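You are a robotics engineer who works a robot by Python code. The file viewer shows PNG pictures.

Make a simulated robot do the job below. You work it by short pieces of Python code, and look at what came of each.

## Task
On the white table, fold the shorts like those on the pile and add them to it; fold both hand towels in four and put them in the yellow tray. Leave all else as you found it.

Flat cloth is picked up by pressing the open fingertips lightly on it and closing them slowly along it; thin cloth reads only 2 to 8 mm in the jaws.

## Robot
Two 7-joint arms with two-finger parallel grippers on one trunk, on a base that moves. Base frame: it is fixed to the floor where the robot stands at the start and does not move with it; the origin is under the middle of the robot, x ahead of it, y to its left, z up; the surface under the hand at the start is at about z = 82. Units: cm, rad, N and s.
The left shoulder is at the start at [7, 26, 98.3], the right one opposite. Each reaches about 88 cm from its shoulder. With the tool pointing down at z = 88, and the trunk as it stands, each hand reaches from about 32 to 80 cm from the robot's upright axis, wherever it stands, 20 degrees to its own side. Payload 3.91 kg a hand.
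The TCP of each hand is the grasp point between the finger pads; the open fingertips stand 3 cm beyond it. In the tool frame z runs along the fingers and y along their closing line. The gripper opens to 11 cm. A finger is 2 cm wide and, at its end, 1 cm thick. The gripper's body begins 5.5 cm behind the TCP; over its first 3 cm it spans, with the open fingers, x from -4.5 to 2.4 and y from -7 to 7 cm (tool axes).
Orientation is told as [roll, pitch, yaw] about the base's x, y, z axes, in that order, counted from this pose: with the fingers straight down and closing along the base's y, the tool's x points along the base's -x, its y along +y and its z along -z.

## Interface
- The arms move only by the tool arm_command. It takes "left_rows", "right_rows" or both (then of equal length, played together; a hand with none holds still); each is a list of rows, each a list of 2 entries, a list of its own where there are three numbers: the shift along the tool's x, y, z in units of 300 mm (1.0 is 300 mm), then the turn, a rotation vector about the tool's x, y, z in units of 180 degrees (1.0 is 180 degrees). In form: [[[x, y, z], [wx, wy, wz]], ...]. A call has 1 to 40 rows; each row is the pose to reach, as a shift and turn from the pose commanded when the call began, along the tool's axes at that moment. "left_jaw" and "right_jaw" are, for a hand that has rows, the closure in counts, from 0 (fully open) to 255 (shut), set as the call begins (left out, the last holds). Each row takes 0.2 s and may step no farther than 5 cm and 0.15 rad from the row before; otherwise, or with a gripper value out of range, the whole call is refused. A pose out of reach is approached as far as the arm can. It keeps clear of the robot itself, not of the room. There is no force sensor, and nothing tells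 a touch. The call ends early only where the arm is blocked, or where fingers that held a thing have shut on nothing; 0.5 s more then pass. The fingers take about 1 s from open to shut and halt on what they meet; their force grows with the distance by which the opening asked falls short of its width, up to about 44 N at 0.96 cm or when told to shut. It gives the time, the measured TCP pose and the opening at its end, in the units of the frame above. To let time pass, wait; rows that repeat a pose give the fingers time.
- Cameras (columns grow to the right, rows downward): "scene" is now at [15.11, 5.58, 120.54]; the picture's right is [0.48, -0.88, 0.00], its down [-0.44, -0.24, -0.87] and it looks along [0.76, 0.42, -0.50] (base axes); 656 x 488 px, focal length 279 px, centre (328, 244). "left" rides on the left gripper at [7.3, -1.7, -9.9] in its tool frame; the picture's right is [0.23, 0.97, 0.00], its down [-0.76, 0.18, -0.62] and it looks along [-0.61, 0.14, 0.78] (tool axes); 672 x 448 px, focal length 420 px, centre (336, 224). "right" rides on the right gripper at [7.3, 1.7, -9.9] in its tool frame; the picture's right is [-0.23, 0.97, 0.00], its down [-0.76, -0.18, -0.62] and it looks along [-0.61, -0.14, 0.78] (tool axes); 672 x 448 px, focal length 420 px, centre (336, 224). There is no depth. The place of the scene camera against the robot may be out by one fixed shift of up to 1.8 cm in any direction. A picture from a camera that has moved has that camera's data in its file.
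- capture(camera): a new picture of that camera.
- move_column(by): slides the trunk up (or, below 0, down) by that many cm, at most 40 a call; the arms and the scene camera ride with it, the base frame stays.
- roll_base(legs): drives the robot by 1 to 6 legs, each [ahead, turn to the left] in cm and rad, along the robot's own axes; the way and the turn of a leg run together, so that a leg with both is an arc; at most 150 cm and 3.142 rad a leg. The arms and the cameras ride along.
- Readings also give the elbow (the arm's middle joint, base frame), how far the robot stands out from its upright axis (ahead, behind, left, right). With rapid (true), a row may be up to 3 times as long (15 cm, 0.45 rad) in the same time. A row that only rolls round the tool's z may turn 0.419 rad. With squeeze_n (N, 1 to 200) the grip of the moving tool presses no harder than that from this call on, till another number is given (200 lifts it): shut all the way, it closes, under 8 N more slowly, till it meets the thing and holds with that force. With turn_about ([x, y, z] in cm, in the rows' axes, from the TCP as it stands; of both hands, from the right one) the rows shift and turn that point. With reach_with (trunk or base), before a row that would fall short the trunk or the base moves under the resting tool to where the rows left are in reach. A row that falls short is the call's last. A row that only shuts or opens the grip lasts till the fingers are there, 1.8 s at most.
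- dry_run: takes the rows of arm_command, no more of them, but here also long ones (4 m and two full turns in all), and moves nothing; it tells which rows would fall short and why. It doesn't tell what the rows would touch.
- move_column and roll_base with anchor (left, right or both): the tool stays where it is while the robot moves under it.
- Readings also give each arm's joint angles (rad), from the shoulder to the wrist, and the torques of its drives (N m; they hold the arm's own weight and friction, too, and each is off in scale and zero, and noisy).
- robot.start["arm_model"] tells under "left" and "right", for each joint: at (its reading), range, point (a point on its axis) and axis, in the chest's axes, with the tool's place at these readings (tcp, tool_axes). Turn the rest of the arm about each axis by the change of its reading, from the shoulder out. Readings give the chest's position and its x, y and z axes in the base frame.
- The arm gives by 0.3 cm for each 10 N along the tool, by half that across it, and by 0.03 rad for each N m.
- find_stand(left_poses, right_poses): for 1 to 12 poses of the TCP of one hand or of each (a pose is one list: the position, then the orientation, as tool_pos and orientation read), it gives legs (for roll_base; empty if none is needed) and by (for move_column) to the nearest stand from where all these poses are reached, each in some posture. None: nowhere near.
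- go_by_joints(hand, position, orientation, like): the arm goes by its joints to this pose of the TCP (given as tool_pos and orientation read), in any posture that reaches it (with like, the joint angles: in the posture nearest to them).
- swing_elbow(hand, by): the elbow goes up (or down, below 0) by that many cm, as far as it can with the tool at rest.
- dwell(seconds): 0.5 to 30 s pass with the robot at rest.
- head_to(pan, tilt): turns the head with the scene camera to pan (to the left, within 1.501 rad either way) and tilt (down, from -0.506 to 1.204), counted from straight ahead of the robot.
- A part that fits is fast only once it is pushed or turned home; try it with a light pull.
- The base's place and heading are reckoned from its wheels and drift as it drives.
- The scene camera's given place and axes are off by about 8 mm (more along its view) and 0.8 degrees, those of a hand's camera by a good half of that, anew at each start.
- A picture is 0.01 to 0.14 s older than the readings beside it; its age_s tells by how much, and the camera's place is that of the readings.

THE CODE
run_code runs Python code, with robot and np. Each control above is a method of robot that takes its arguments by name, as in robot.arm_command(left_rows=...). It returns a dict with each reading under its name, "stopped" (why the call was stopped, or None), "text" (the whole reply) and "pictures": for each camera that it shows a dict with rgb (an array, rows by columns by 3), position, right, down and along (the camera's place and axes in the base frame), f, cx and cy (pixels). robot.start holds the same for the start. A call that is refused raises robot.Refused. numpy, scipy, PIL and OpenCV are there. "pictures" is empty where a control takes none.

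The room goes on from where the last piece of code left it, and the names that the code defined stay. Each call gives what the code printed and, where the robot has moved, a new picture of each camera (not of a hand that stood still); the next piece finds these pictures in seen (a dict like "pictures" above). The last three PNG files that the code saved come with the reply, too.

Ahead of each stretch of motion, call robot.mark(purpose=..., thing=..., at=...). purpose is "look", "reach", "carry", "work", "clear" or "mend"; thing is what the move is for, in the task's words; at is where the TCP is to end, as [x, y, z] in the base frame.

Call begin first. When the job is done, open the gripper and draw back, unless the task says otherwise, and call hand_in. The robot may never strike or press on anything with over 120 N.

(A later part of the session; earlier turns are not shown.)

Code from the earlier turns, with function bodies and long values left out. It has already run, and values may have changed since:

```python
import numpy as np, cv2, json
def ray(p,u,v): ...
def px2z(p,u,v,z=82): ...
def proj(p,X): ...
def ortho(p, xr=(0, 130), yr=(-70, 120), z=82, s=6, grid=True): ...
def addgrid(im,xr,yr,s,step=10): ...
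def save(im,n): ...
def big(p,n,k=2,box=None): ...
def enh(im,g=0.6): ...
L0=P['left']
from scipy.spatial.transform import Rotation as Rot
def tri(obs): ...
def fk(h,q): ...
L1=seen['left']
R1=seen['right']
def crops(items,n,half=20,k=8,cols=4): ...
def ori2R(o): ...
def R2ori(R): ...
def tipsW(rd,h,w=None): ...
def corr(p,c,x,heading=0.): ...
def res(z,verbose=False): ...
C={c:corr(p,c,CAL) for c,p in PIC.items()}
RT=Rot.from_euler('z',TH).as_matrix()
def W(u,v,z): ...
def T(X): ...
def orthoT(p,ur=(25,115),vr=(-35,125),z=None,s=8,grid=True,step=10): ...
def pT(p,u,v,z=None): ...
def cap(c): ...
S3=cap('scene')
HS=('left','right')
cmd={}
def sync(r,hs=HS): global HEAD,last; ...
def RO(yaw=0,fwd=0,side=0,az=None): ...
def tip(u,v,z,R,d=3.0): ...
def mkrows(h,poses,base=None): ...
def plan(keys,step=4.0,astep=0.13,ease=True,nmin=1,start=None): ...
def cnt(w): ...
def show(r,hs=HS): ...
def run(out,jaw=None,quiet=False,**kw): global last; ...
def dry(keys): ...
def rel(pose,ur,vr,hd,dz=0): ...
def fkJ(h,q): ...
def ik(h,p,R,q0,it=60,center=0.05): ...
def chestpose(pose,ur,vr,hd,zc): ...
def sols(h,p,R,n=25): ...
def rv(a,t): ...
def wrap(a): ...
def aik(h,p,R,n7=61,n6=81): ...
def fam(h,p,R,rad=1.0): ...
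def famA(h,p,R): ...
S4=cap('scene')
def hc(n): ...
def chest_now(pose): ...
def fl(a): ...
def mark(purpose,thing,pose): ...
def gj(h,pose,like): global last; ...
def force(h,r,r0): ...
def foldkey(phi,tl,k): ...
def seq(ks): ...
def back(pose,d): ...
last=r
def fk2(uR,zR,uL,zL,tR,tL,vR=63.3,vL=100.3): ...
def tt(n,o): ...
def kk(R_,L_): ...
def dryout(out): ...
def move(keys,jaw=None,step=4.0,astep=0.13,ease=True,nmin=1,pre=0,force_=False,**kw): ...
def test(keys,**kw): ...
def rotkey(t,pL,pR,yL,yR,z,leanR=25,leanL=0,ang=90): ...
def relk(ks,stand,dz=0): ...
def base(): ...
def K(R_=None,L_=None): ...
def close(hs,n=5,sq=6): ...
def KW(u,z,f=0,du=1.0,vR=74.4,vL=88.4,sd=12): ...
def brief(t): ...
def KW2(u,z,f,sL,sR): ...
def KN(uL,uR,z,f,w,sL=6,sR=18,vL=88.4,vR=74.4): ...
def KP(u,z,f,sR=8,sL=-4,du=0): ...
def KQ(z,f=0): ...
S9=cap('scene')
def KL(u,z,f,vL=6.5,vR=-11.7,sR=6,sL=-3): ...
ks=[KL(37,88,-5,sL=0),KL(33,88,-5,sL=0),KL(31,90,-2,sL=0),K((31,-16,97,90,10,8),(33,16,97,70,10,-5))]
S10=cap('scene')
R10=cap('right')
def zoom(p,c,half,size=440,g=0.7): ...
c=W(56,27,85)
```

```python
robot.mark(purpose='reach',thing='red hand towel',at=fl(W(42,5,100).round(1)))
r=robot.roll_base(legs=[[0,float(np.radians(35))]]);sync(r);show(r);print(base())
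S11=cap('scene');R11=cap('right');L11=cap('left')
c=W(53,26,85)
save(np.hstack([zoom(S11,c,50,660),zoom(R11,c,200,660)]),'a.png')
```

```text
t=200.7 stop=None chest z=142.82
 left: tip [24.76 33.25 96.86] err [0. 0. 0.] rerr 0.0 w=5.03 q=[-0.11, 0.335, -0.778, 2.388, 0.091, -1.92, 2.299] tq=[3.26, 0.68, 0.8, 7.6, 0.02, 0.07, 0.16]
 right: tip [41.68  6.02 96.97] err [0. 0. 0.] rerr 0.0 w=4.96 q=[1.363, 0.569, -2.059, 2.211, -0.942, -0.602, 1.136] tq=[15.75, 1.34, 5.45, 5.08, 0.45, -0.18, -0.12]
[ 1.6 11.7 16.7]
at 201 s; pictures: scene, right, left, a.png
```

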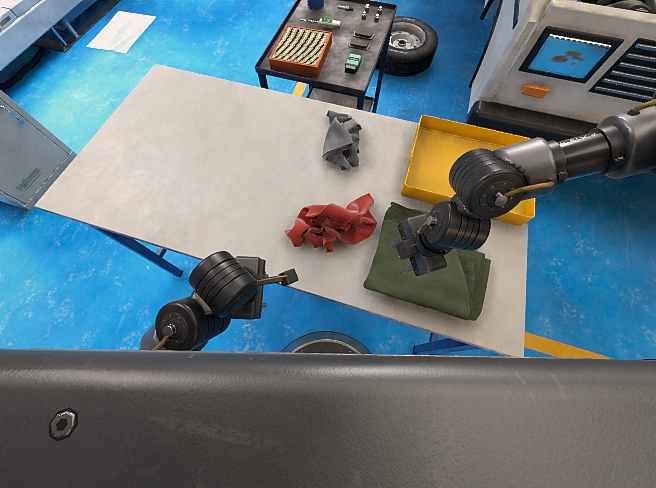

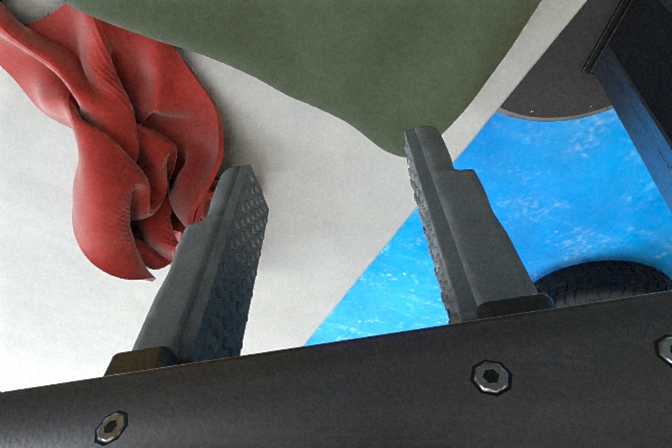

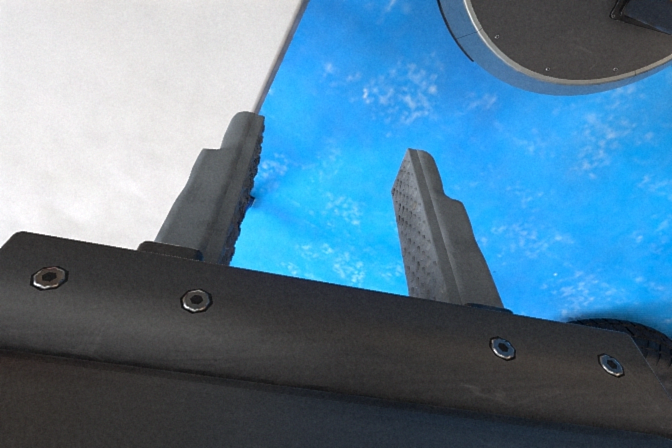

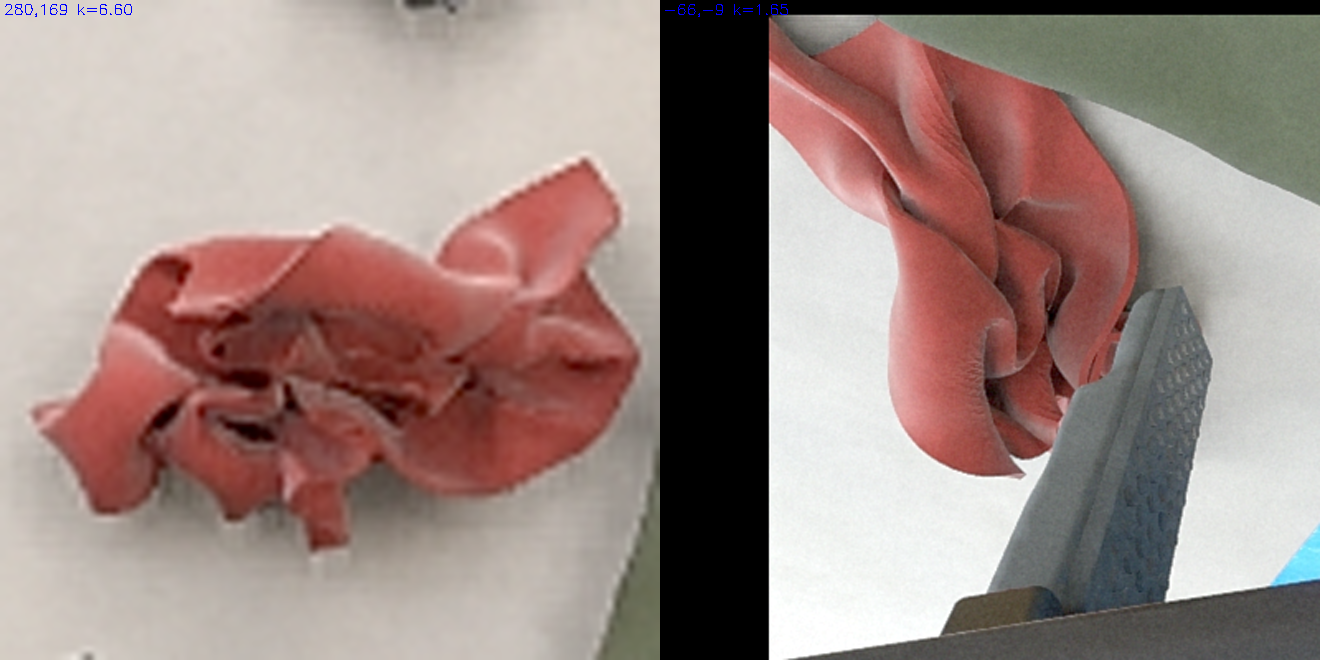

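```python
B0=tt('B orig',[(C['S0'],357.5,269.3),(C['S1'],64.8,241.9),(S3,226.5,139.3),(C['R1'],569.5,69),(C['L1'],145,38.6)])
B1=tt('B now',[(S11,305.5,216.1),(R11,155,279)])
tt('C orig',[(C['L1'],222.3,16.8),(S3,206.4,168.5)])
tt('D orig',[(C['R0'],574,50),(S3,261,188)])
print('A now',pT(S11,368.8,192.8,82.2))
tt('arc top',[(C['L1'],(905-708)/2.2,88/2.2),(S3,195+185/3.33,79+(583-440)/3.33)])
tt('flap far edge',[(C['L1'],(1020-708)/2.2,165/2.2),(C['R1'],350+462/2.2,212/2.2)])
save(np.hstack([cv2.resize(enh(L1['rgb'][0:120,0:240],0.7),None,fx=5,fy=5,interpolation=cv2.INTER_CUBIC)]),'a.png')
save(cv2.resize(enh(L0['rgb'][0:200,0:180],0.7),None,fx=4,fy=4,interpolation=cv2.INTER_CUBIC),'b.png')
save(cv2.resize(enh(S4['rgb'][190:330,560:656],0.7),None,fx=7,fy=7,interpolation=cv2.INTER_CUBIC),'c.png')
```

```text
B orig [52.74 33.3  88.66] [[0.6, 0.6], [-0.3, -0.1], [-0.2, 0.0], [1.1, -0.4], [-0.2, 0.5]]
B now [49.68 32.46 88.64] [[-0.1, 0.6], [-2.0, 0.3]]
C orig [49.17 39.22 81.83] [[1.5, -1.7], [0.6, -0.9]]
D orig [46.22 24.71 82.08] [[0.1, 0.1], [0.0, 0.0]]
A now [67.5144742  17.50231486 82.2       ]
arc top [55.15 28.43 91.03] [[-7.6, 7.6], [-2.4, 4.5]]
flap far edge [56.39 33.48 88.23] [[0.7, -4.3], [0.1, 4.4]]
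at 201 s; pictures: a.png, b.png, c.png
```

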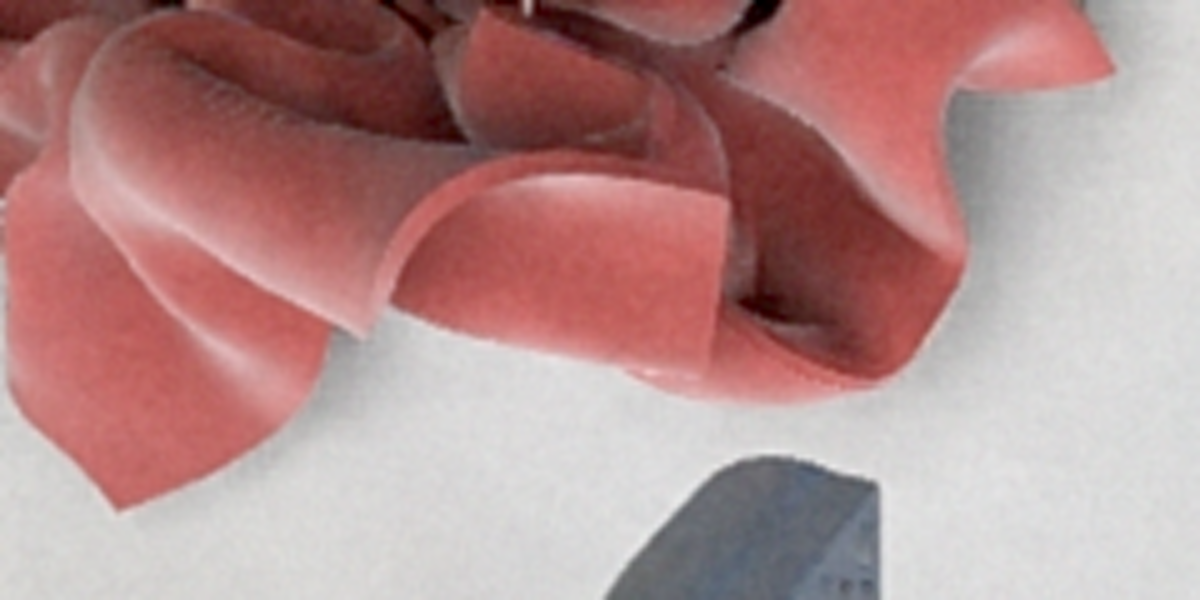

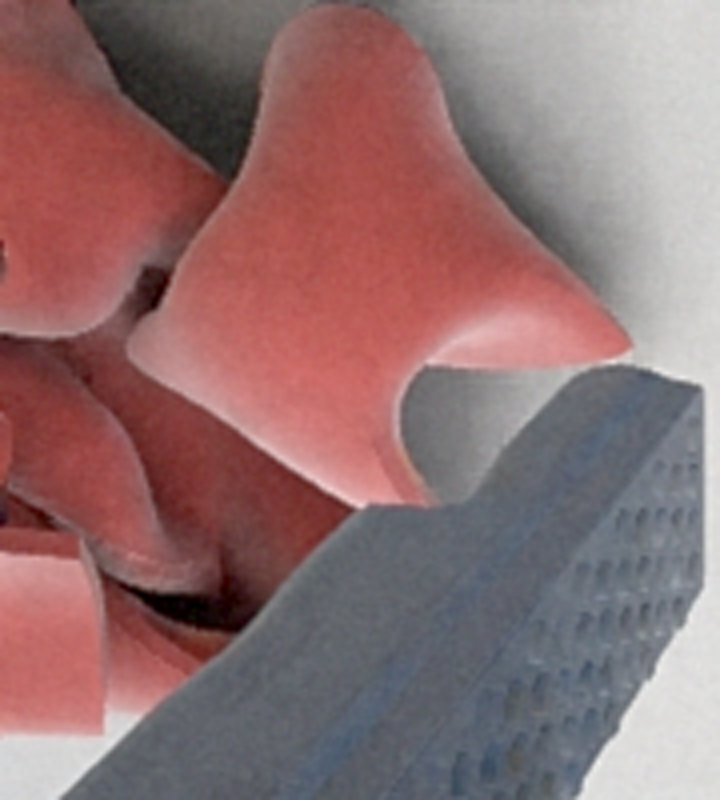

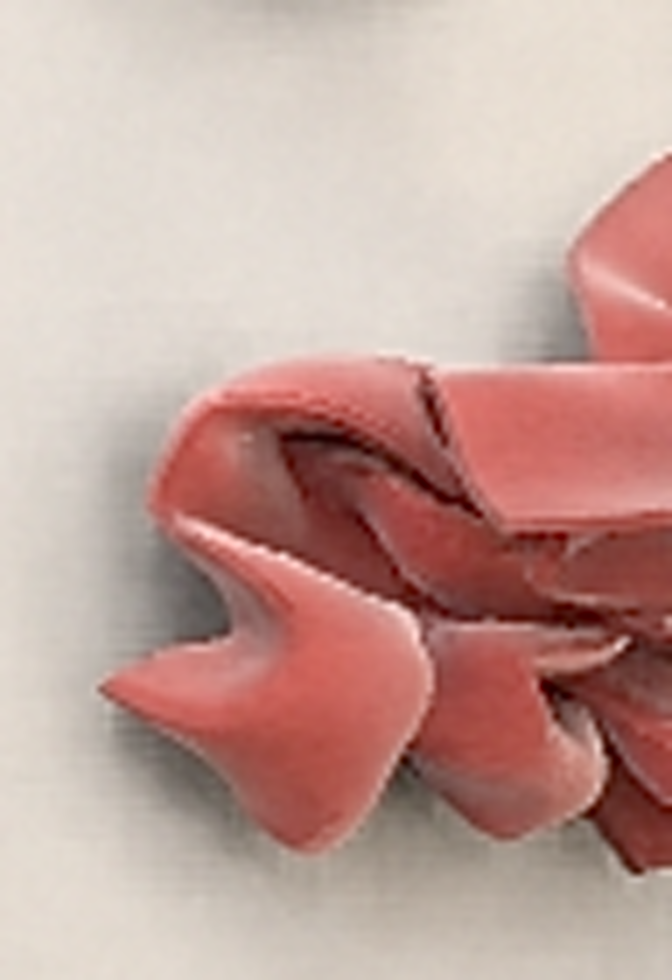

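```python
def unit(a): a=np.array(a,float);return a/np.linalg.norm(a)
def RZ(z,cam):
    "tool z along z, camera side (tool x) toward cam; table axes"
    z=unit(z);x=unit(np.array(cam,float)-z*(z@np.array(cam,float)));return RT@np.stack([x,np.cross(z,x),z],1)
zB=unit([0.79,-0.36,-0.5]);nB=unit([0.07,0.40,0.9])
RB=RZ(zB,np.cross(nB,zB));print(T(RB[:,0]),T(RB[:,1]))
Bt=np.array([49.7,32.45,88.64])+np.array([2.4,-1.1,0.1])
preB=tip(*(Bt-zB*7.5),RB)
RA=RO(90,0,4);preA=tip(65.5,17.5,89.5,RA)
mid={'left':tip(34,38,102,RO(0,35,-5)),'right':tip(56,12,101,RO(95,5,6))}
dz=-7
ks=[mid,{h:(p[0]-[0,0,dz],p[1]) for h,p in dict(left=preB,right=preA).items()}]
print(brief(dryout(plan(seq(ks)))))
```

```text
[ 0.14946167  0.89918067 -0.41126065] [0.59654159 0.24970356 0.76274915]
left : row 19, 20, 21, 22, 23, 24, 25, 26, 27 (row 19: the arm would meet the robot's body; short by 0.9 cm and 0.122 rad
at 201 s; pictures: scene
```

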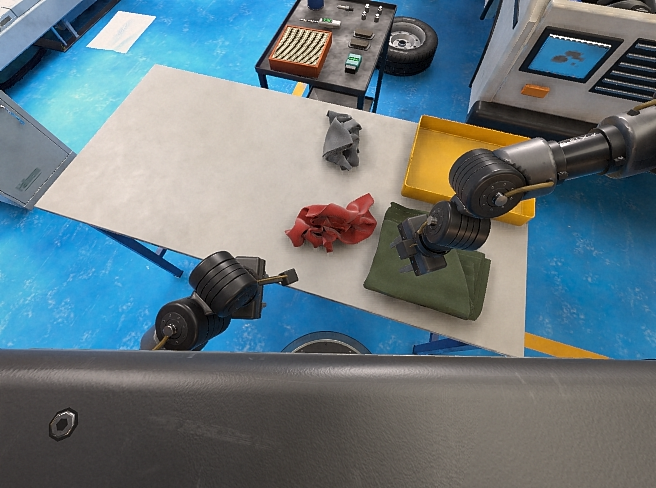

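```python
gB=tip(*Bt,RB)
for dz in(0,-7):
    for nm,p in(('pre',preB),('grasp',gB)):
        print(dz,nm);fam('left',*chest_now((p[0]-[0,0,dz],p[1])),rad=0.8)
for dz in(0,-7):
  for m in(tip(36,42,102,RO(0,35,-15)),tip(34,44,101,RO(-20,10,-15)),tip(38,46,100,RO(-45,15,-20))):
    print(dz,brief(dryout(plan({'left':[m]+[(p[0]-[0,0,dz],p[1]) for p in(preB,gB)]}))))
```

```text
0 pre
   [ 0.68  0.67 -1.77  1.77  0.43 -0.46 -0.2 ] 0.74 [ 26.  47. -25.] 0.1
   [-0.02  0.35 -0.48  1.78 -0.36 -0.45 -0.74] 0.74 [  9.  38. -36.] 0.0
   [-0.1  -0.22  0.32  1.72 -0.99 -0.67 -1.2 ] 0.18 [  6.  19. -37.] 0.1
0 grasp
   [ 0.6   0.49 -1.57  1.5   0.27 -0.36 -0.2 ] 0.89 [ 27.  41. -29.] 0.1
   [ 0.18  0.32 -0.74  1.5  -0.19 -0.34 -0.7 ] 0.72 [ 16.  36. -36.] 0.1
   [ 0.01 -0.15  0.08  1.46 -0.68 -0.54 -1.3 ] 0.25 [ 10.  20. -37.] 0.1
   [ 1.03  0.34 -2.4   1.46  0.67 -0.53  0.3 ] 0.16 [ 37.  36. -21.] 0.1
-7 pre
   [-0.07  0.16 -0.14  1.98 -0.76 -0.68 -0.7 ] 0.53 [  7.  32. -38.] 0.1
   [ 0.95  0.7  -2.03  1.99  0.52 -0.64 -0.1 ] 0.52 [ 31.  48. -19.] 0.0
-7 grasp
   [ 0.77  0.57 -1.68  1.74  0.27 -0.54 -0.1 ] 0.78 [ 30.  44. -24.] 0.1
   [ 0.28  0.44 -0.86  1.74 -0.17 -0.53 -0.5 ] 0.77 [ 19.  40. -33.] 0.0
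   [ 0.   -0.12  0.02  1.7  -0.75 -0.7  -1.07] 0.28 [ 10.  21. -38.] 0.1
0 left : row 18, 19, 20, 21, 22, 23, 24, 25, 26, 27, 28, 29 (row 18: the arm would meet the robot's body; short by 0.4 cm and 0.052 rad
0 left : row 11, 12, 13, 14, 15, 16, 17, 18, 19, 20, 21, 22, 23, 24, 25, 26, 27, 28, 29, 30, 31 (row 11: the arm would meet the robot's body; short by 0.7 cm and 0.105 rad
0 left : row 11, 12, 13, 14, 15, 16, 17, 18, 19, 20, 21, 22, 23, 24, 25, 26, 27, 28, 29, 30, 31, 32 (row 11: the arm would meet the robot's body; short by 0.4 cm and 0.07 rad
-7 left : row 19, 20, 21, 22, 23, 24, 25, 26, 27, 28, 29 (row 19: the arm would meet the robot's body; short by 0.7 cm and 0.105 rad
-7 left : row 11, 12, 13, 14, 15, 16, 17, 18, 19, 20, 21, 22, 23, 24, 25, 26, 27, 28, 29, 30, 31 (row 11: the arm would meet the robot's body; short by 0.4 cm and 0.07 rad
-7 left : row 11, 12, 13, 14, 15, 16, 17, 18, 19, 20, 21, 22, 23, 24, 25, 26, 27, 28, 29, 30, 31, 32 (row 11: the arm would meet the robot's body; short by 0.4 cm and 0.07 rad
at 201 s; pictures: scene
```

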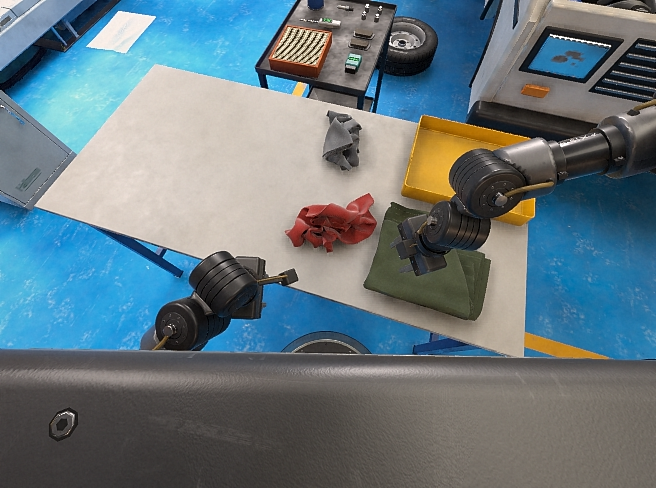

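```python
def up(p,dz): return (p[0]+[0,0,dz],p[1])
def bestq(h,pose,like):
    Q,m,el=aik(h,*chest_now(pose));i=np.argmin(np.linalg.norm(Q-like,axis=1));return Q[i]
def jpath(h,q1,n=8):
    q0=np.array(last[h+'_joint angles']);c=np.array(last['chest position']);A=np.array(last['chest axes'])
    return np.array([T(A.T@(lambda x:x[0]+3*x[1][:,2])(fkJ(h,q0+(q1-q0)*t))+c) for t in np.linspace(0,1,n)]).round(0)
q=bestq('left',up(preB,7),[0.7,0.65,-1.6,1.9,0.3,-0.55,-0.2]);print(q.round(2),jpath('left',q).tolist())
mark('reach','red hand towel, raised corner',gB)
r=gj('left',up(preB,7),q)
mark('reach','red hand towel, far corner',preA)
r=move({'right':[tip(54,13,99,RO(98,5,6)),up(preA,7)]},jaw={'right':4.5})
r=robot.move_column(by=-7);sync(r);show(r)
S12=cap('scene');R12=cap('right');L12=cap('left')
```

```text
[ 0.71  0.75 -1.65  2.    0.31 -0.61 -0.2 ] [[25.0, 33.0, 97.0], [30.0, 32.0, 97.0], [34.0, 31.0, 97.0], [38.0, 30.0, 98.0], [40.0, 30.0, 98.0], [43.0, 31.0, 98.0], [45.0, 32.0, 99.0], [46.0, 34.0, 99.0]]
t=203.8 stop=None chest z=142.83
 left: tip [46.23 34.06 99.4 ] err [ 0.05  0.01 -0.07] rerr 0.2 w=5.03 q=[0.684, 0.744, -1.611, 1.997, 0.281, -0.62, -0.209] tq=[12.39, 5.26, 4.91, 6.77, 1.08, 0.4, 0.05]
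t=205.9 stop=None chest z=142.74
 right: tip [65.51 17.5  96.58] err [ 0.02 -0.    0.08] rerr 0.3 w=4.45 q=[1.412, 0.108, -1.981, 0.915, -1.072, 0.155, 1.169] tq=[23.12, 0.06, 5.19, 0.73, 0.25, -0.11, -0.07]
t=207.4 stop=None chest z=135.86
 left: tip [46.2  34.06 92.55] err [0. 0. 0.] rerr 0.0 w=5.03 q=[0.684, 0.744, -1.611, 2.002, 0.281, -0.623, -0.208] tq=[11.86, 4.94, 4.91, 6.04, 1.24, 0.52, 0.03]
 right: tip [65.53 17.51 89.63] err [0. 0. 0.] rerr 0.0 w=4.45 q=[1.421, 0.106, -2.005, 0.927, -1.051, 0.168, 1.187] tq=[23.35, -0.7, 4.59, 0.18, 0.2, 0.0, -0.16]
at 207 s; pictures: scene, right, left
```

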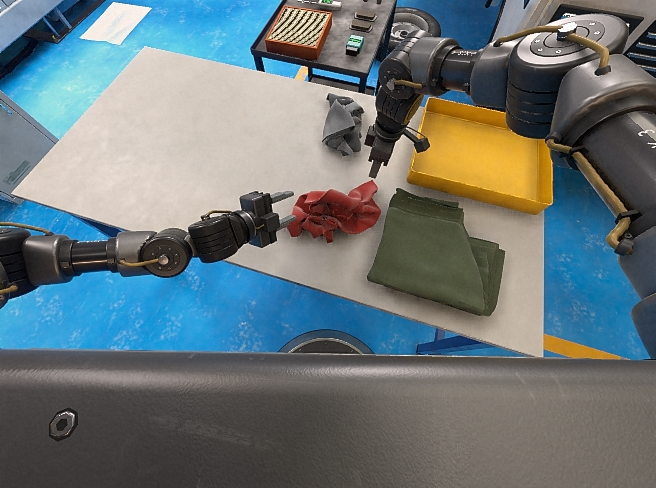

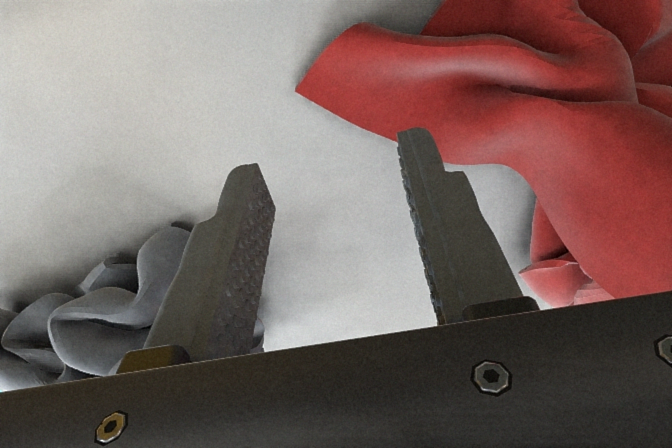

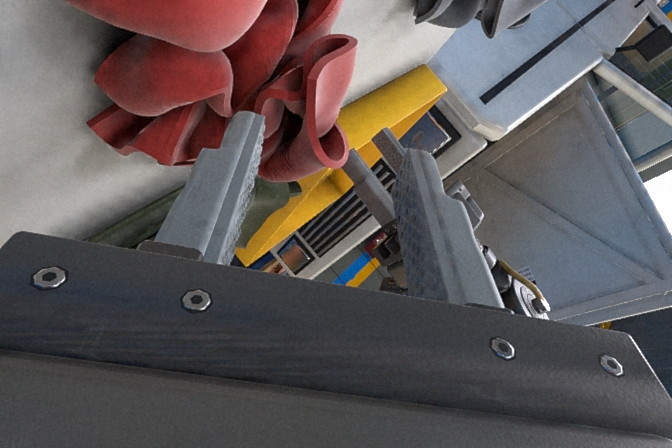

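```python
im=enh(L12['rgb'],0.7).copy()
x0,y0,k=200,0,5
t=cv2.resize(im[0:200,200:420],None,fx=k,fy=k,interpolation=cv2.INTER_CUBIC)
for P_ in([49.7,32.45,88.64],[53.4,32.7,88.2],[52.1,27.6,91.0],Bt):
    uv=proj(L12,W(*P_))[0];print(uv.round(1));cv2.drawMarker(t,(int((uv[0]-x0)*k),int((uv[1]-y0)*k)),(0,255,0),cv2.MARKER_CROSS,14,1)
save(t,'a.png')
tt('A',[(R12,295,91),(S11,368.8,192.8)]);print(pT(R12,295,91,82.2),pT(R12,360,22,83.5),pT(R12,398,140,82.3))
```

```text
[307.4  76.5]
[353.1  45.1]
[328.2 154.9]
[331.7  79.7]
A [67.17 17.4  82.55] [[-0.9, 2.6], [0.2, 0.3]]
[67.15871872 17.43708013 82.2       ] [63.59058101 14.74944169 83.5       ] [62.77187456 21.18415823 82.3       ]
at 207 s; pictures: a.png
```

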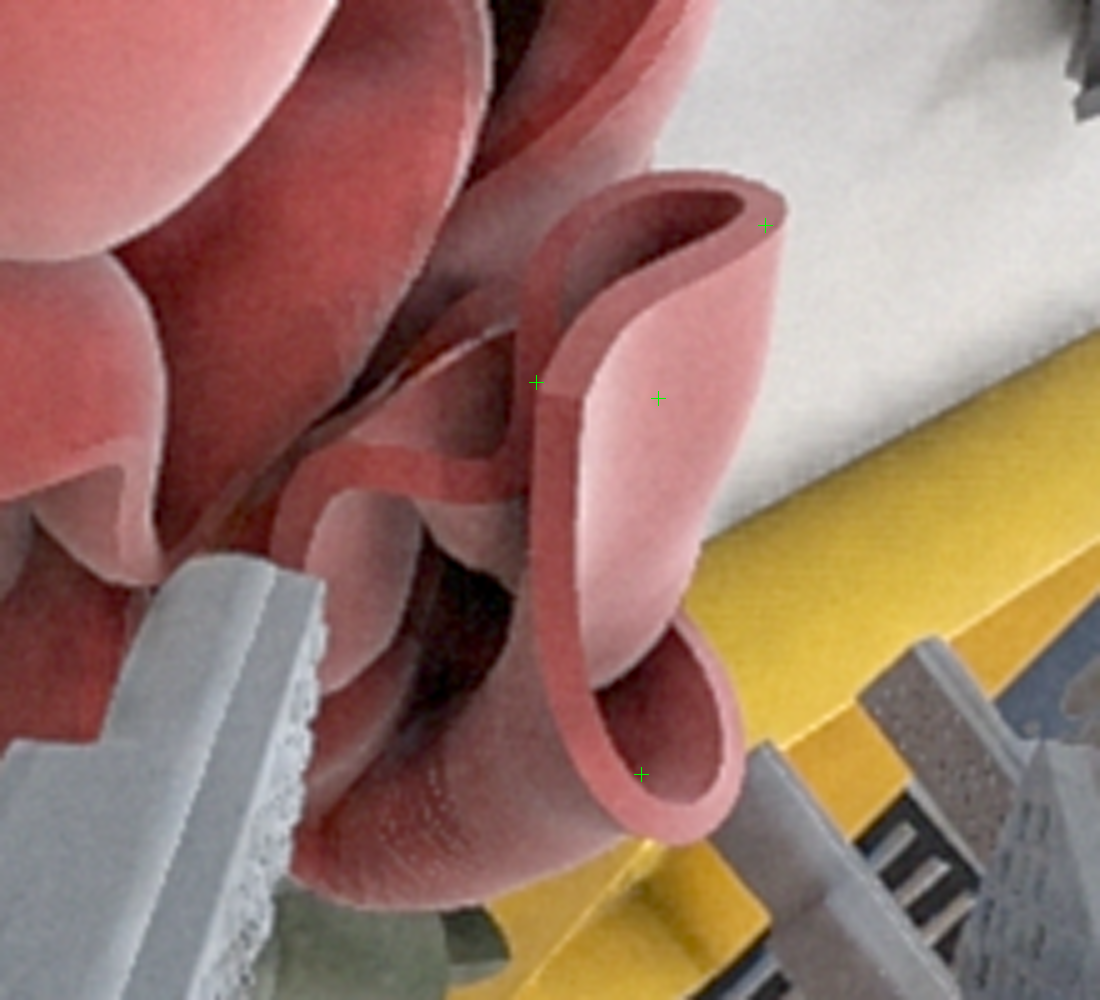

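```python
Bt=np.array([49.75,32.4,88.7])+np.array([2.3,-1.1,0.1])
RA=RO(90,-3,2)
ks=[{'left':tip(*(Bt-np.array([3.6,-1.8,-0.7])),RB),'right':tip(65.4,17.7,84.5,RA)},{'left':tip(*Bt,RB),'right':tip(65.4,17.7,81.9,RA)}]
mark('reach','red hand towel, two corners',ks[-1]['right'])
r=move(seq(ks),jaw={'left':3.5,'right':4.5},step=[1.8,1.0])
```

```text
t=209.5 stop=None chest z=135.87
 left: tip [51.99 31.28 88.74] err [-0.07 -0.01 -0.07] rerr 0.6 w=3.54 q=[0.702, 0.572, -1.581, 1.735, 0.22, -0.529, -0.159] tq=[14.5, 3.48, 5.61, 5.62, 1.18, 0.5, 0.16]
 right: tip [65.37 17.71 82.31] err [-0.02  0.01  0.41] rerr 0.3 w=4.49 q=[1.232, -0.154, -2.332, 0.339, -0.946, 0.555, 1.082] tq=[17.46, -2.15, 0.82, -0.92, 0.35, -0.21, -0.09]
at 210 s; pictures: scene, right, left
```

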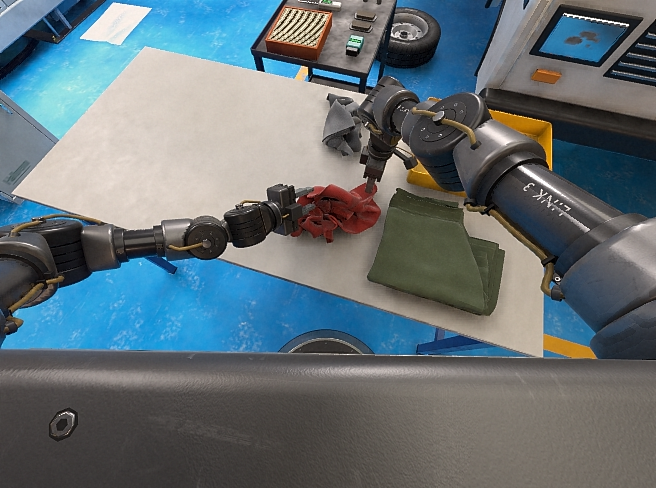

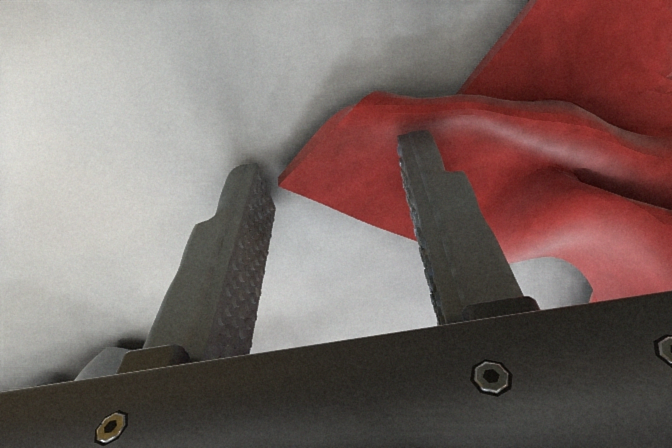

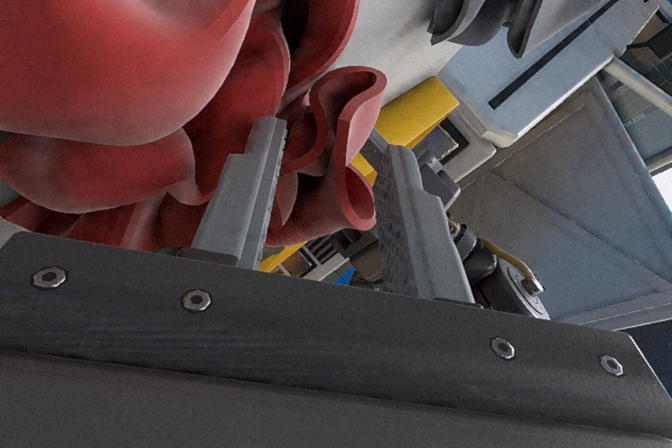

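```python
print(proj(cap('left'),W(49.75,32.4,88.7))[0])
mark('work','red hand towel, pinch two corners',cmd['right'])
g={'left':cmd['left'],'right':tip(65.4,17.7,82.12,RA)}
r=run({h:[g[h]]*8 for h in HS},jaw={h:0 for h in HS},squeeze_n=7)
```

```text
[299.44441574 163.72611253]
t=212.5 stop=None chest z=135.81
 left: tip [52.08 31.28 88.8 ] err [ 0.02 -0.01 -0.02] rerr 0.5 w=0.0 q=[0.716, 0.572, -1.6, 1.735, 0.227, -0.531, -0.145] tq=[14.35, 2.98, 5.34, 5.85, 1.3, 0.39, 0.08]
 right: tip [65.29 17.76 82.41] err [-0.11  0.06  0.29] rerr 0.1 w=0.65 q=[1.241, -0.136, -2.278, 0.374, -0.965, 0.501, 1.063] tq=[18.96, 0.41, 0.89, -0.85, 0.14, -0.61, -0.21]
at 213 s; pictures: scene, right, left
```

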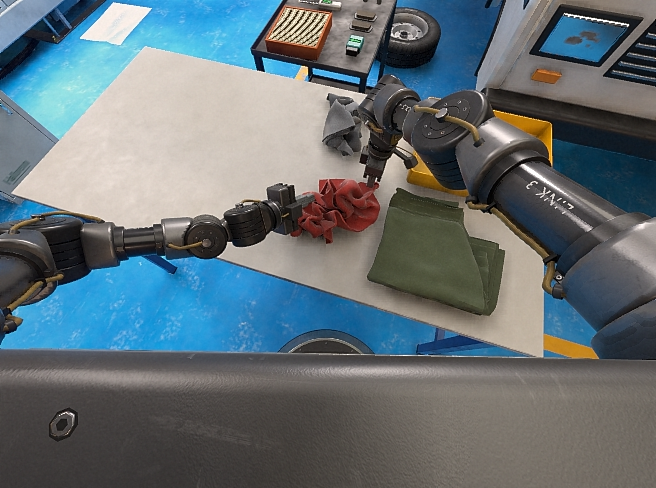

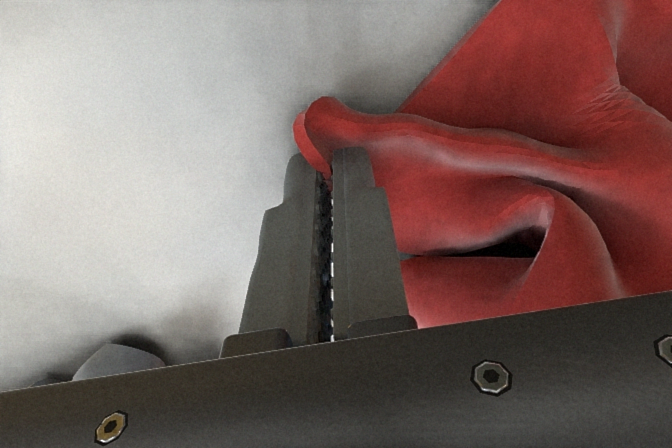

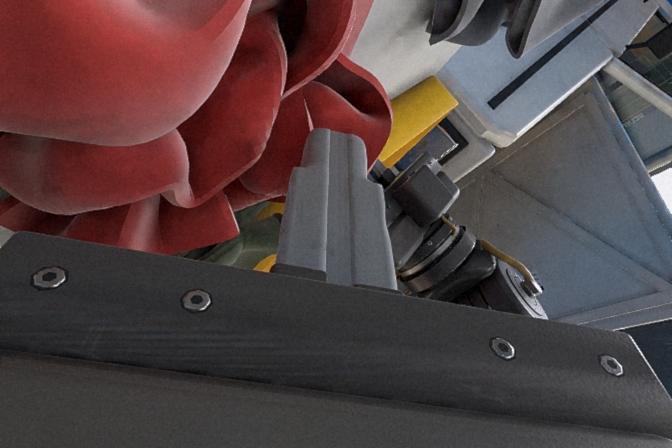

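```python
S13=cap('scene');R13=cap('right');L13=cap('left')
save(np.hstack([zoom(S13,W(55,25,85),55,660),zoom(S12,W(55,25,85),55,660)]),'a.png')
```

```text
at 213 s; pictures: a.png
```

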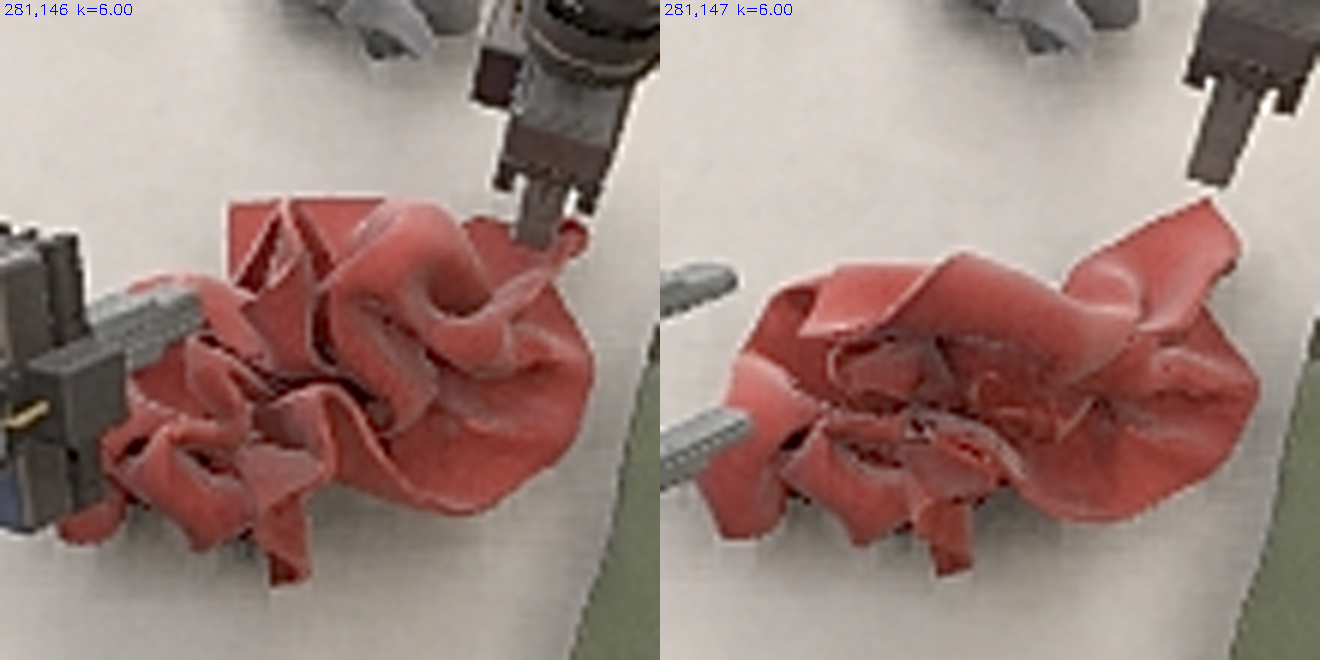

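```python
def RL(yaw,lean,fw=0):
    "closing line at table azimuth 90+yaw; lean about it toward tool -x; fw lifts the +y finger"
    return RO(yaw)@Rot.from_euler('y',-lean,degrees=True).as_matrix()@Rot.from_euler('x',fw,degrees=True).as_matrix()
Bn=pT(S13,319,179.8,82.3);print(Bn)
RBn=RL(-28,15);print(T(RBn[:,2]),T(RBn[:,1]))
ks=[{'left':tip(51,34,94,RZ([0.7,-0.3,-0.65],[-0.1,1,-0.2])),'right':tip(65.4,17.2,84,RO(90,0,10))},
    {'left':tip(Bn[0]-3.5,Bn[1]+1,92,RBn),'right':tip(65.4,16.5,86.5,RO(90,0,20))}]
g2={'left':tip(Bn[0]-0.8,Bn[1]-1.4,82.2,RBn),'right':ks[-1]['right']}
print(brief(dryout(plan(seq(ks+[g2]),step=3))))
mark('mend','red hand towel, fallen corner',g2['left'])
r=run({'right':[cmd['right']]},jaw={'right':0},squeeze_n=18,quiet=True)
r=move(seq(ks),jaw={'left':4.5},step=3)
S13=cap('scene');R13=cap('right');L13=cap('left')
save(zoom(S13,W(58,27,85),55,660),'a.png')
```

```text
[62.43555885 32.66092695 82.3       ]
[ 0.22852365 -0.12150818 -0.96592583] [0.46947156 0.88294759 0.        ]
OK
t=217.4 stop=None chest z=135.79
 left: tip [58.92 33.65 91.95] err [-0.03 -0.02 -0.05] rerr 0.5 w=4.45 q=[1.14, 0.161, -1.271, 1.145, -1.29, -0.499, 1.566] tq=[21.8, -0.78, 5.57, 3.71, 0.43, -0.07, 0.19]
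 right: tip [65.44 16.51 86.39] err [ 0.04  0.01 -0.11] rerr 0.0 w=0.34 q=[1.232, 0.342, -1.703, 1.052, -0.909, 0.038, 0.976] tq=[22.32, 0.88, 6.06, 2.69, 0.58, 0.12, -0.11]
at 217 s; pictures: scene, right, left, a.png
```

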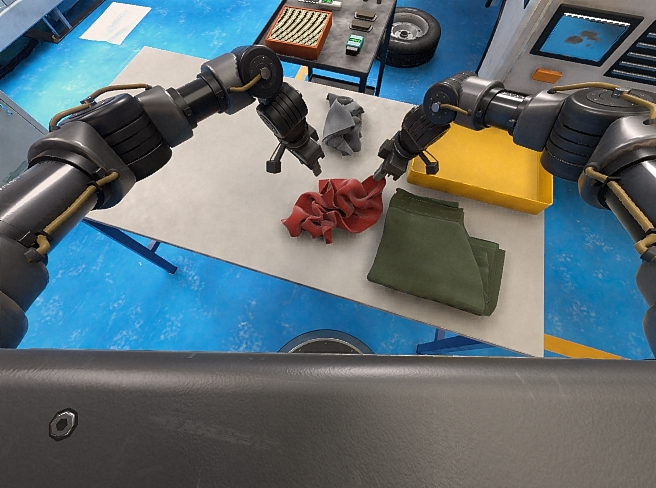

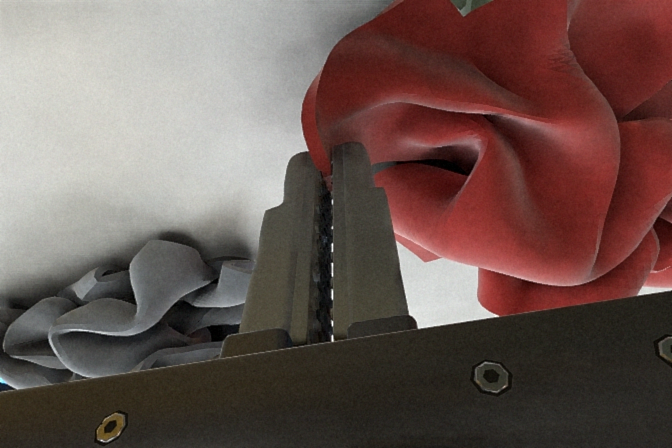

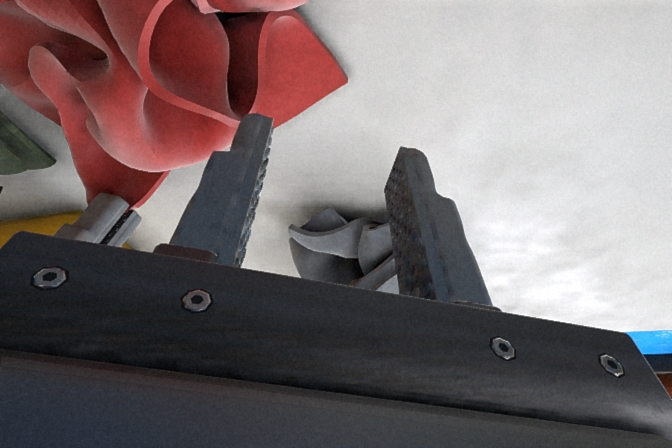

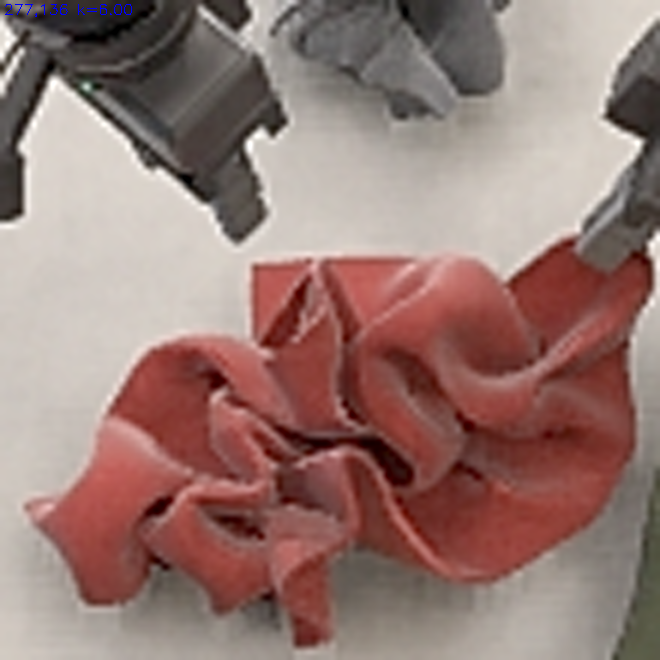

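```python
tt('B',[(L13,347,82),(S13,319,180),(R13,425,262)])
tt('fold peak',[(L13,253,112),(S13,277+318/6,136+263/6)])
for uv in((347,82),(297,10),(272,126),(262,30),(256,95)): print(uv,pT(L13,*uv,82.3).round(1),pT(L13,*uv,84).round(1))
save(cv2.resize(enh(L13['rgb'][0:180,120:400],0.7),None,fx=4.5,fy=4.5,interpolation=cv2.INTER_CUBIC),'a.png')
```

```text
B [62.26 32.7  82.45] [[-3.5, -2.0], [-0.5, 0.0], [-2.5, 1.3]]
fold peak [60.61 28.64 86.22] [[0.3, 1.3], [-0.1, 0.2]]
(347, 82) [62.5 32.8 82.3] [61.4 33.2 84. ]
(297, 10) [58.  31.4 82.3] [57.2 31.9 84. ]
(272, 126) [64.6 27.4 82.3] [63.3 28.2 84. ]
(262, 30) [58.5 29.3 82.3] [57.7 30.  84. ]
(256, 95) [62.2 27.3 82.3] [61.1 28.2 84. ]
at 217 s; pictures: a.png
```

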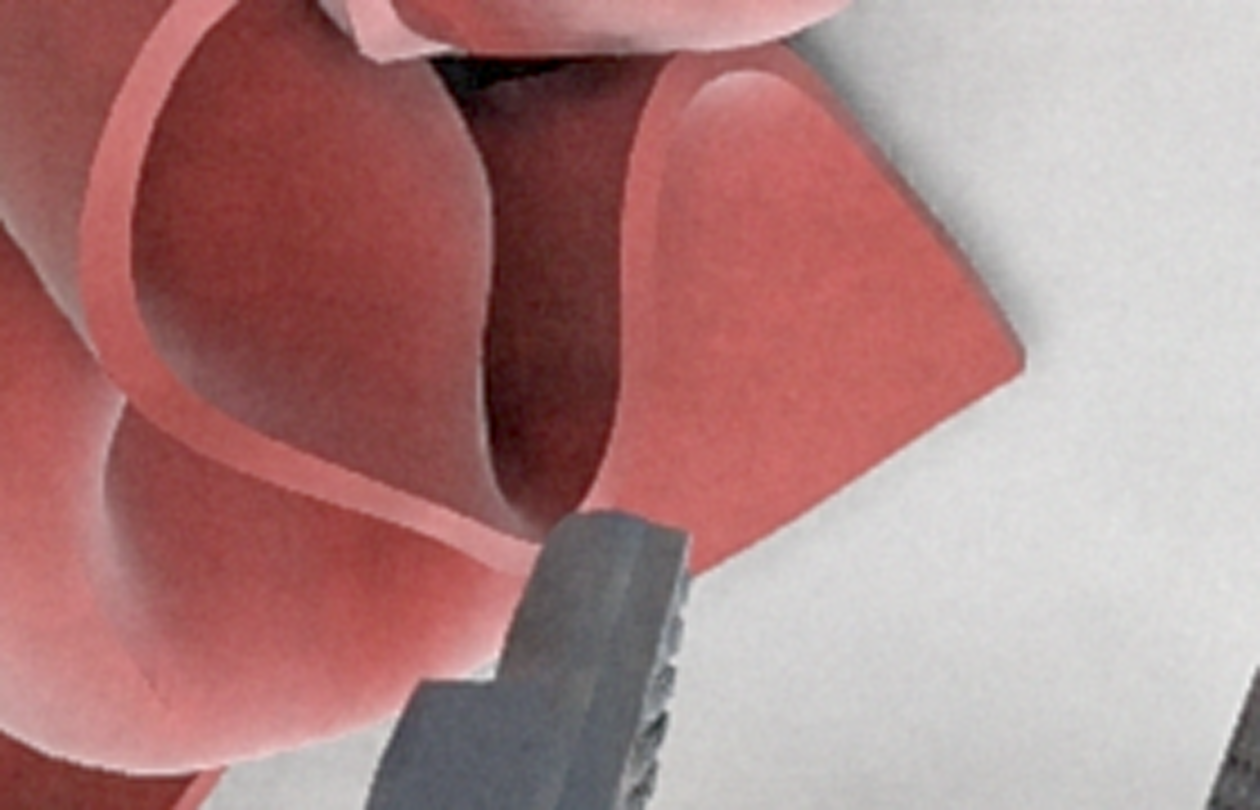

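```python
dg=unit([0.47,0.88,0]);Bn=np.array([62.4,32.75,0])
for ln in(5,8,12,15):
    RBn=RL(-28,ln,5);c=Bn-dg*1.25+np.array([0.88,-0.47,0])*0.4
    zc=81.8+0.2+np.sin(np.radians(ln))
    ks=[{'left':tip(c[0]+0.3,c[1]+0.6,86.5,RBn)},{'left':tip(c[0],c[1],83.5,RBn)},{'left':tip(c[0],c[1],zc,RBn)}]
    t=dryout(plan(seq(ks),step=[2,1.3,0.7]));print(ln,brief(t))
    if 'every' in t: break
r=move(seq(ks),jaw={'left':3.6},step=[2,1.3,0.7])
```

```text
5 OK
t=220.5 stop=None chest z=135.8
 left: tip [62.13 31.44 82.3 ] err [-0.04 -0.03  0.22] rerr 0.4 w=3.54 q=[0.977, -0.248, -0.284, 0.215, -0.504, -1.114, 0.037] tq=[20.53, -4.02, -0.08, 6.54, 0.01, 0.22, 0.11]
at 220 s; pictures: scene, left
```

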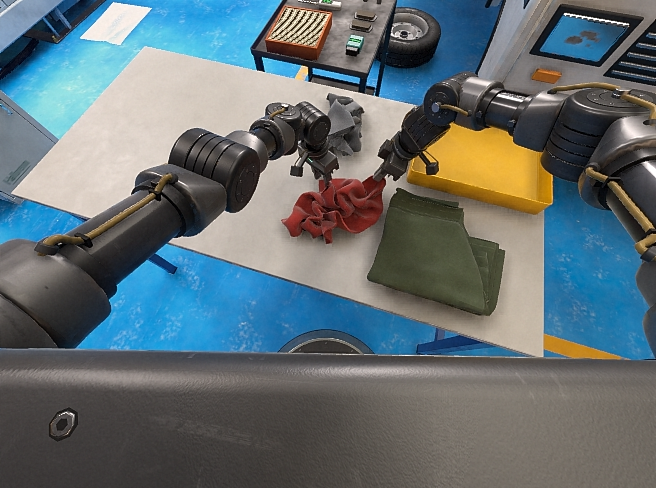

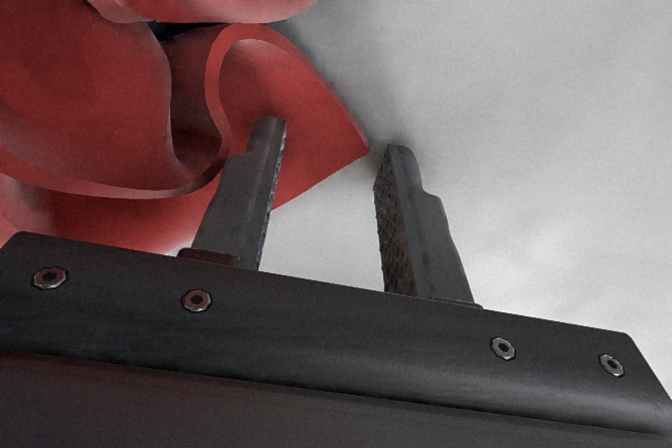

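```python
mark('work','red hand towel, pinch the second corner',cmd['left'])
r=close(['left'],n=7,sq=7)
```

```text
t=224.0 stop=None chest z=135.79
 left: tip [62.19 31.37 82.35] err [ 0.02 -0.08  0.27] rerr 0.3 w=0.37 q=[0.981, -0.248, -0.274, 0.208, -0.494, -1.114, 0.026] tq=[18.62, -3.0, 0.02, 5.03, 0.06, -0.1, 0.1]
at 224 s; pictures: scene, left
```

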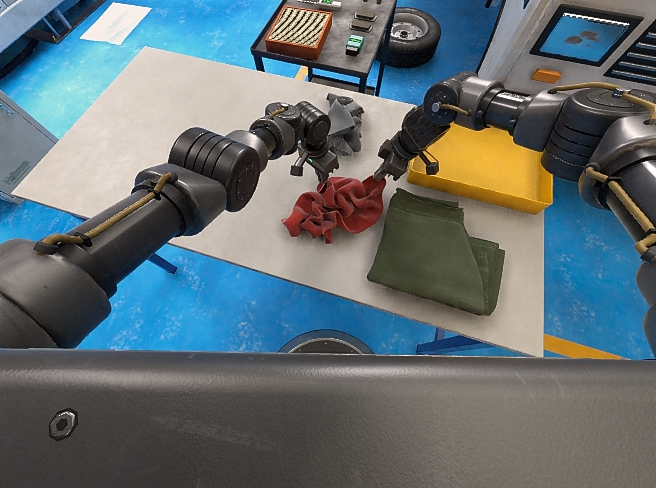

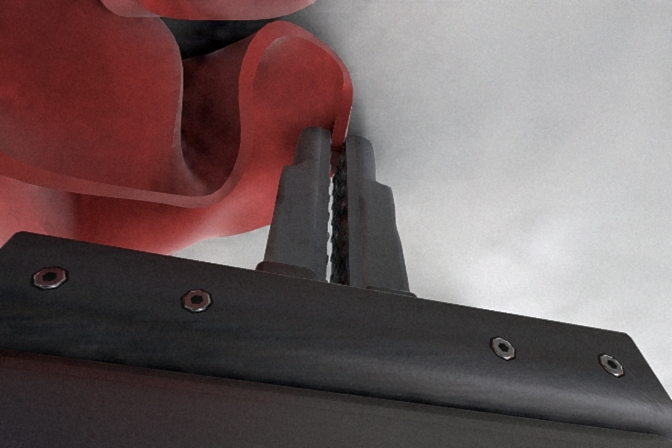

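```python
def KB(ah,z,sep,f,lat=0,sd=8,b=None,yl=-90,yr=90,dah=0,dz=0):
    "both hands in the robot's own axes: ahead, height, separation, forward lean"
    b=base() if b is None else b;A=Rot.from_euler('z',b[2],degrees=True).as_matrix();o={}
    for h,sg,y in(('left',1,yl),('right',-1,yr)):
        p=A@np.array([ah+sg*dah/2,lat+sg*sep/2,z+sg*dz/2])+[b[0],b[1],0];R=RT@A@RT.T@RO(y,f,-sg*sd)
        o[h]=tip(*p,R)
    return o
k0={'left':tip(61,32.5,88,RL(-35,10,0)),'right':tip(64.5,16.5,90,RO(93,3,18))}
ks=[k0,KB(60,100,19,18,lat=1,sd=14,yl=-70),KB(57,113,24,40,lat=6,sd=10)]
print(brief(dryout(plan(seq(ks),step=3))))
mark('work','red hand towel, lift and spread',ks[-1]['right'])
r=run({'left':[cmd['left']]},jaw={'left':0},squeeze_n=18,quiet=True);print(r['left_grip_width'])
r=move(seq(ks),step=3)
S14=cap('scene');big(S14,'a.png',4,(180,60,480,300))
```

```text
OK
0.27
t=228.4 stop=None chest z=135.87
 left: tip [ 51.05  45.29 112.92] err [-0.04  0.06 -0.09] rerr 0.4 w=0.31 q=[1.731, 0.639, -1.765, 2.215, -1.203, -0.651, 1.492] tq=[17.9, -0.66, 6.56, -1.1, 0.23, -0.51, 0.07]
 right: tip [ 57.92  22.23 112.9 ] err [-0.01 -0.01 -0.11] rerr 0.1 w=0.31 q=[1.831, 0.234, -1.885, 2.079, -1.234, -0.621, 1.826] tq=[19.6, 0.89, 6.59, 0.36, -0.1, -0.72, -0.13]
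at 229 s; pictures: scene, right, left, a.png
```

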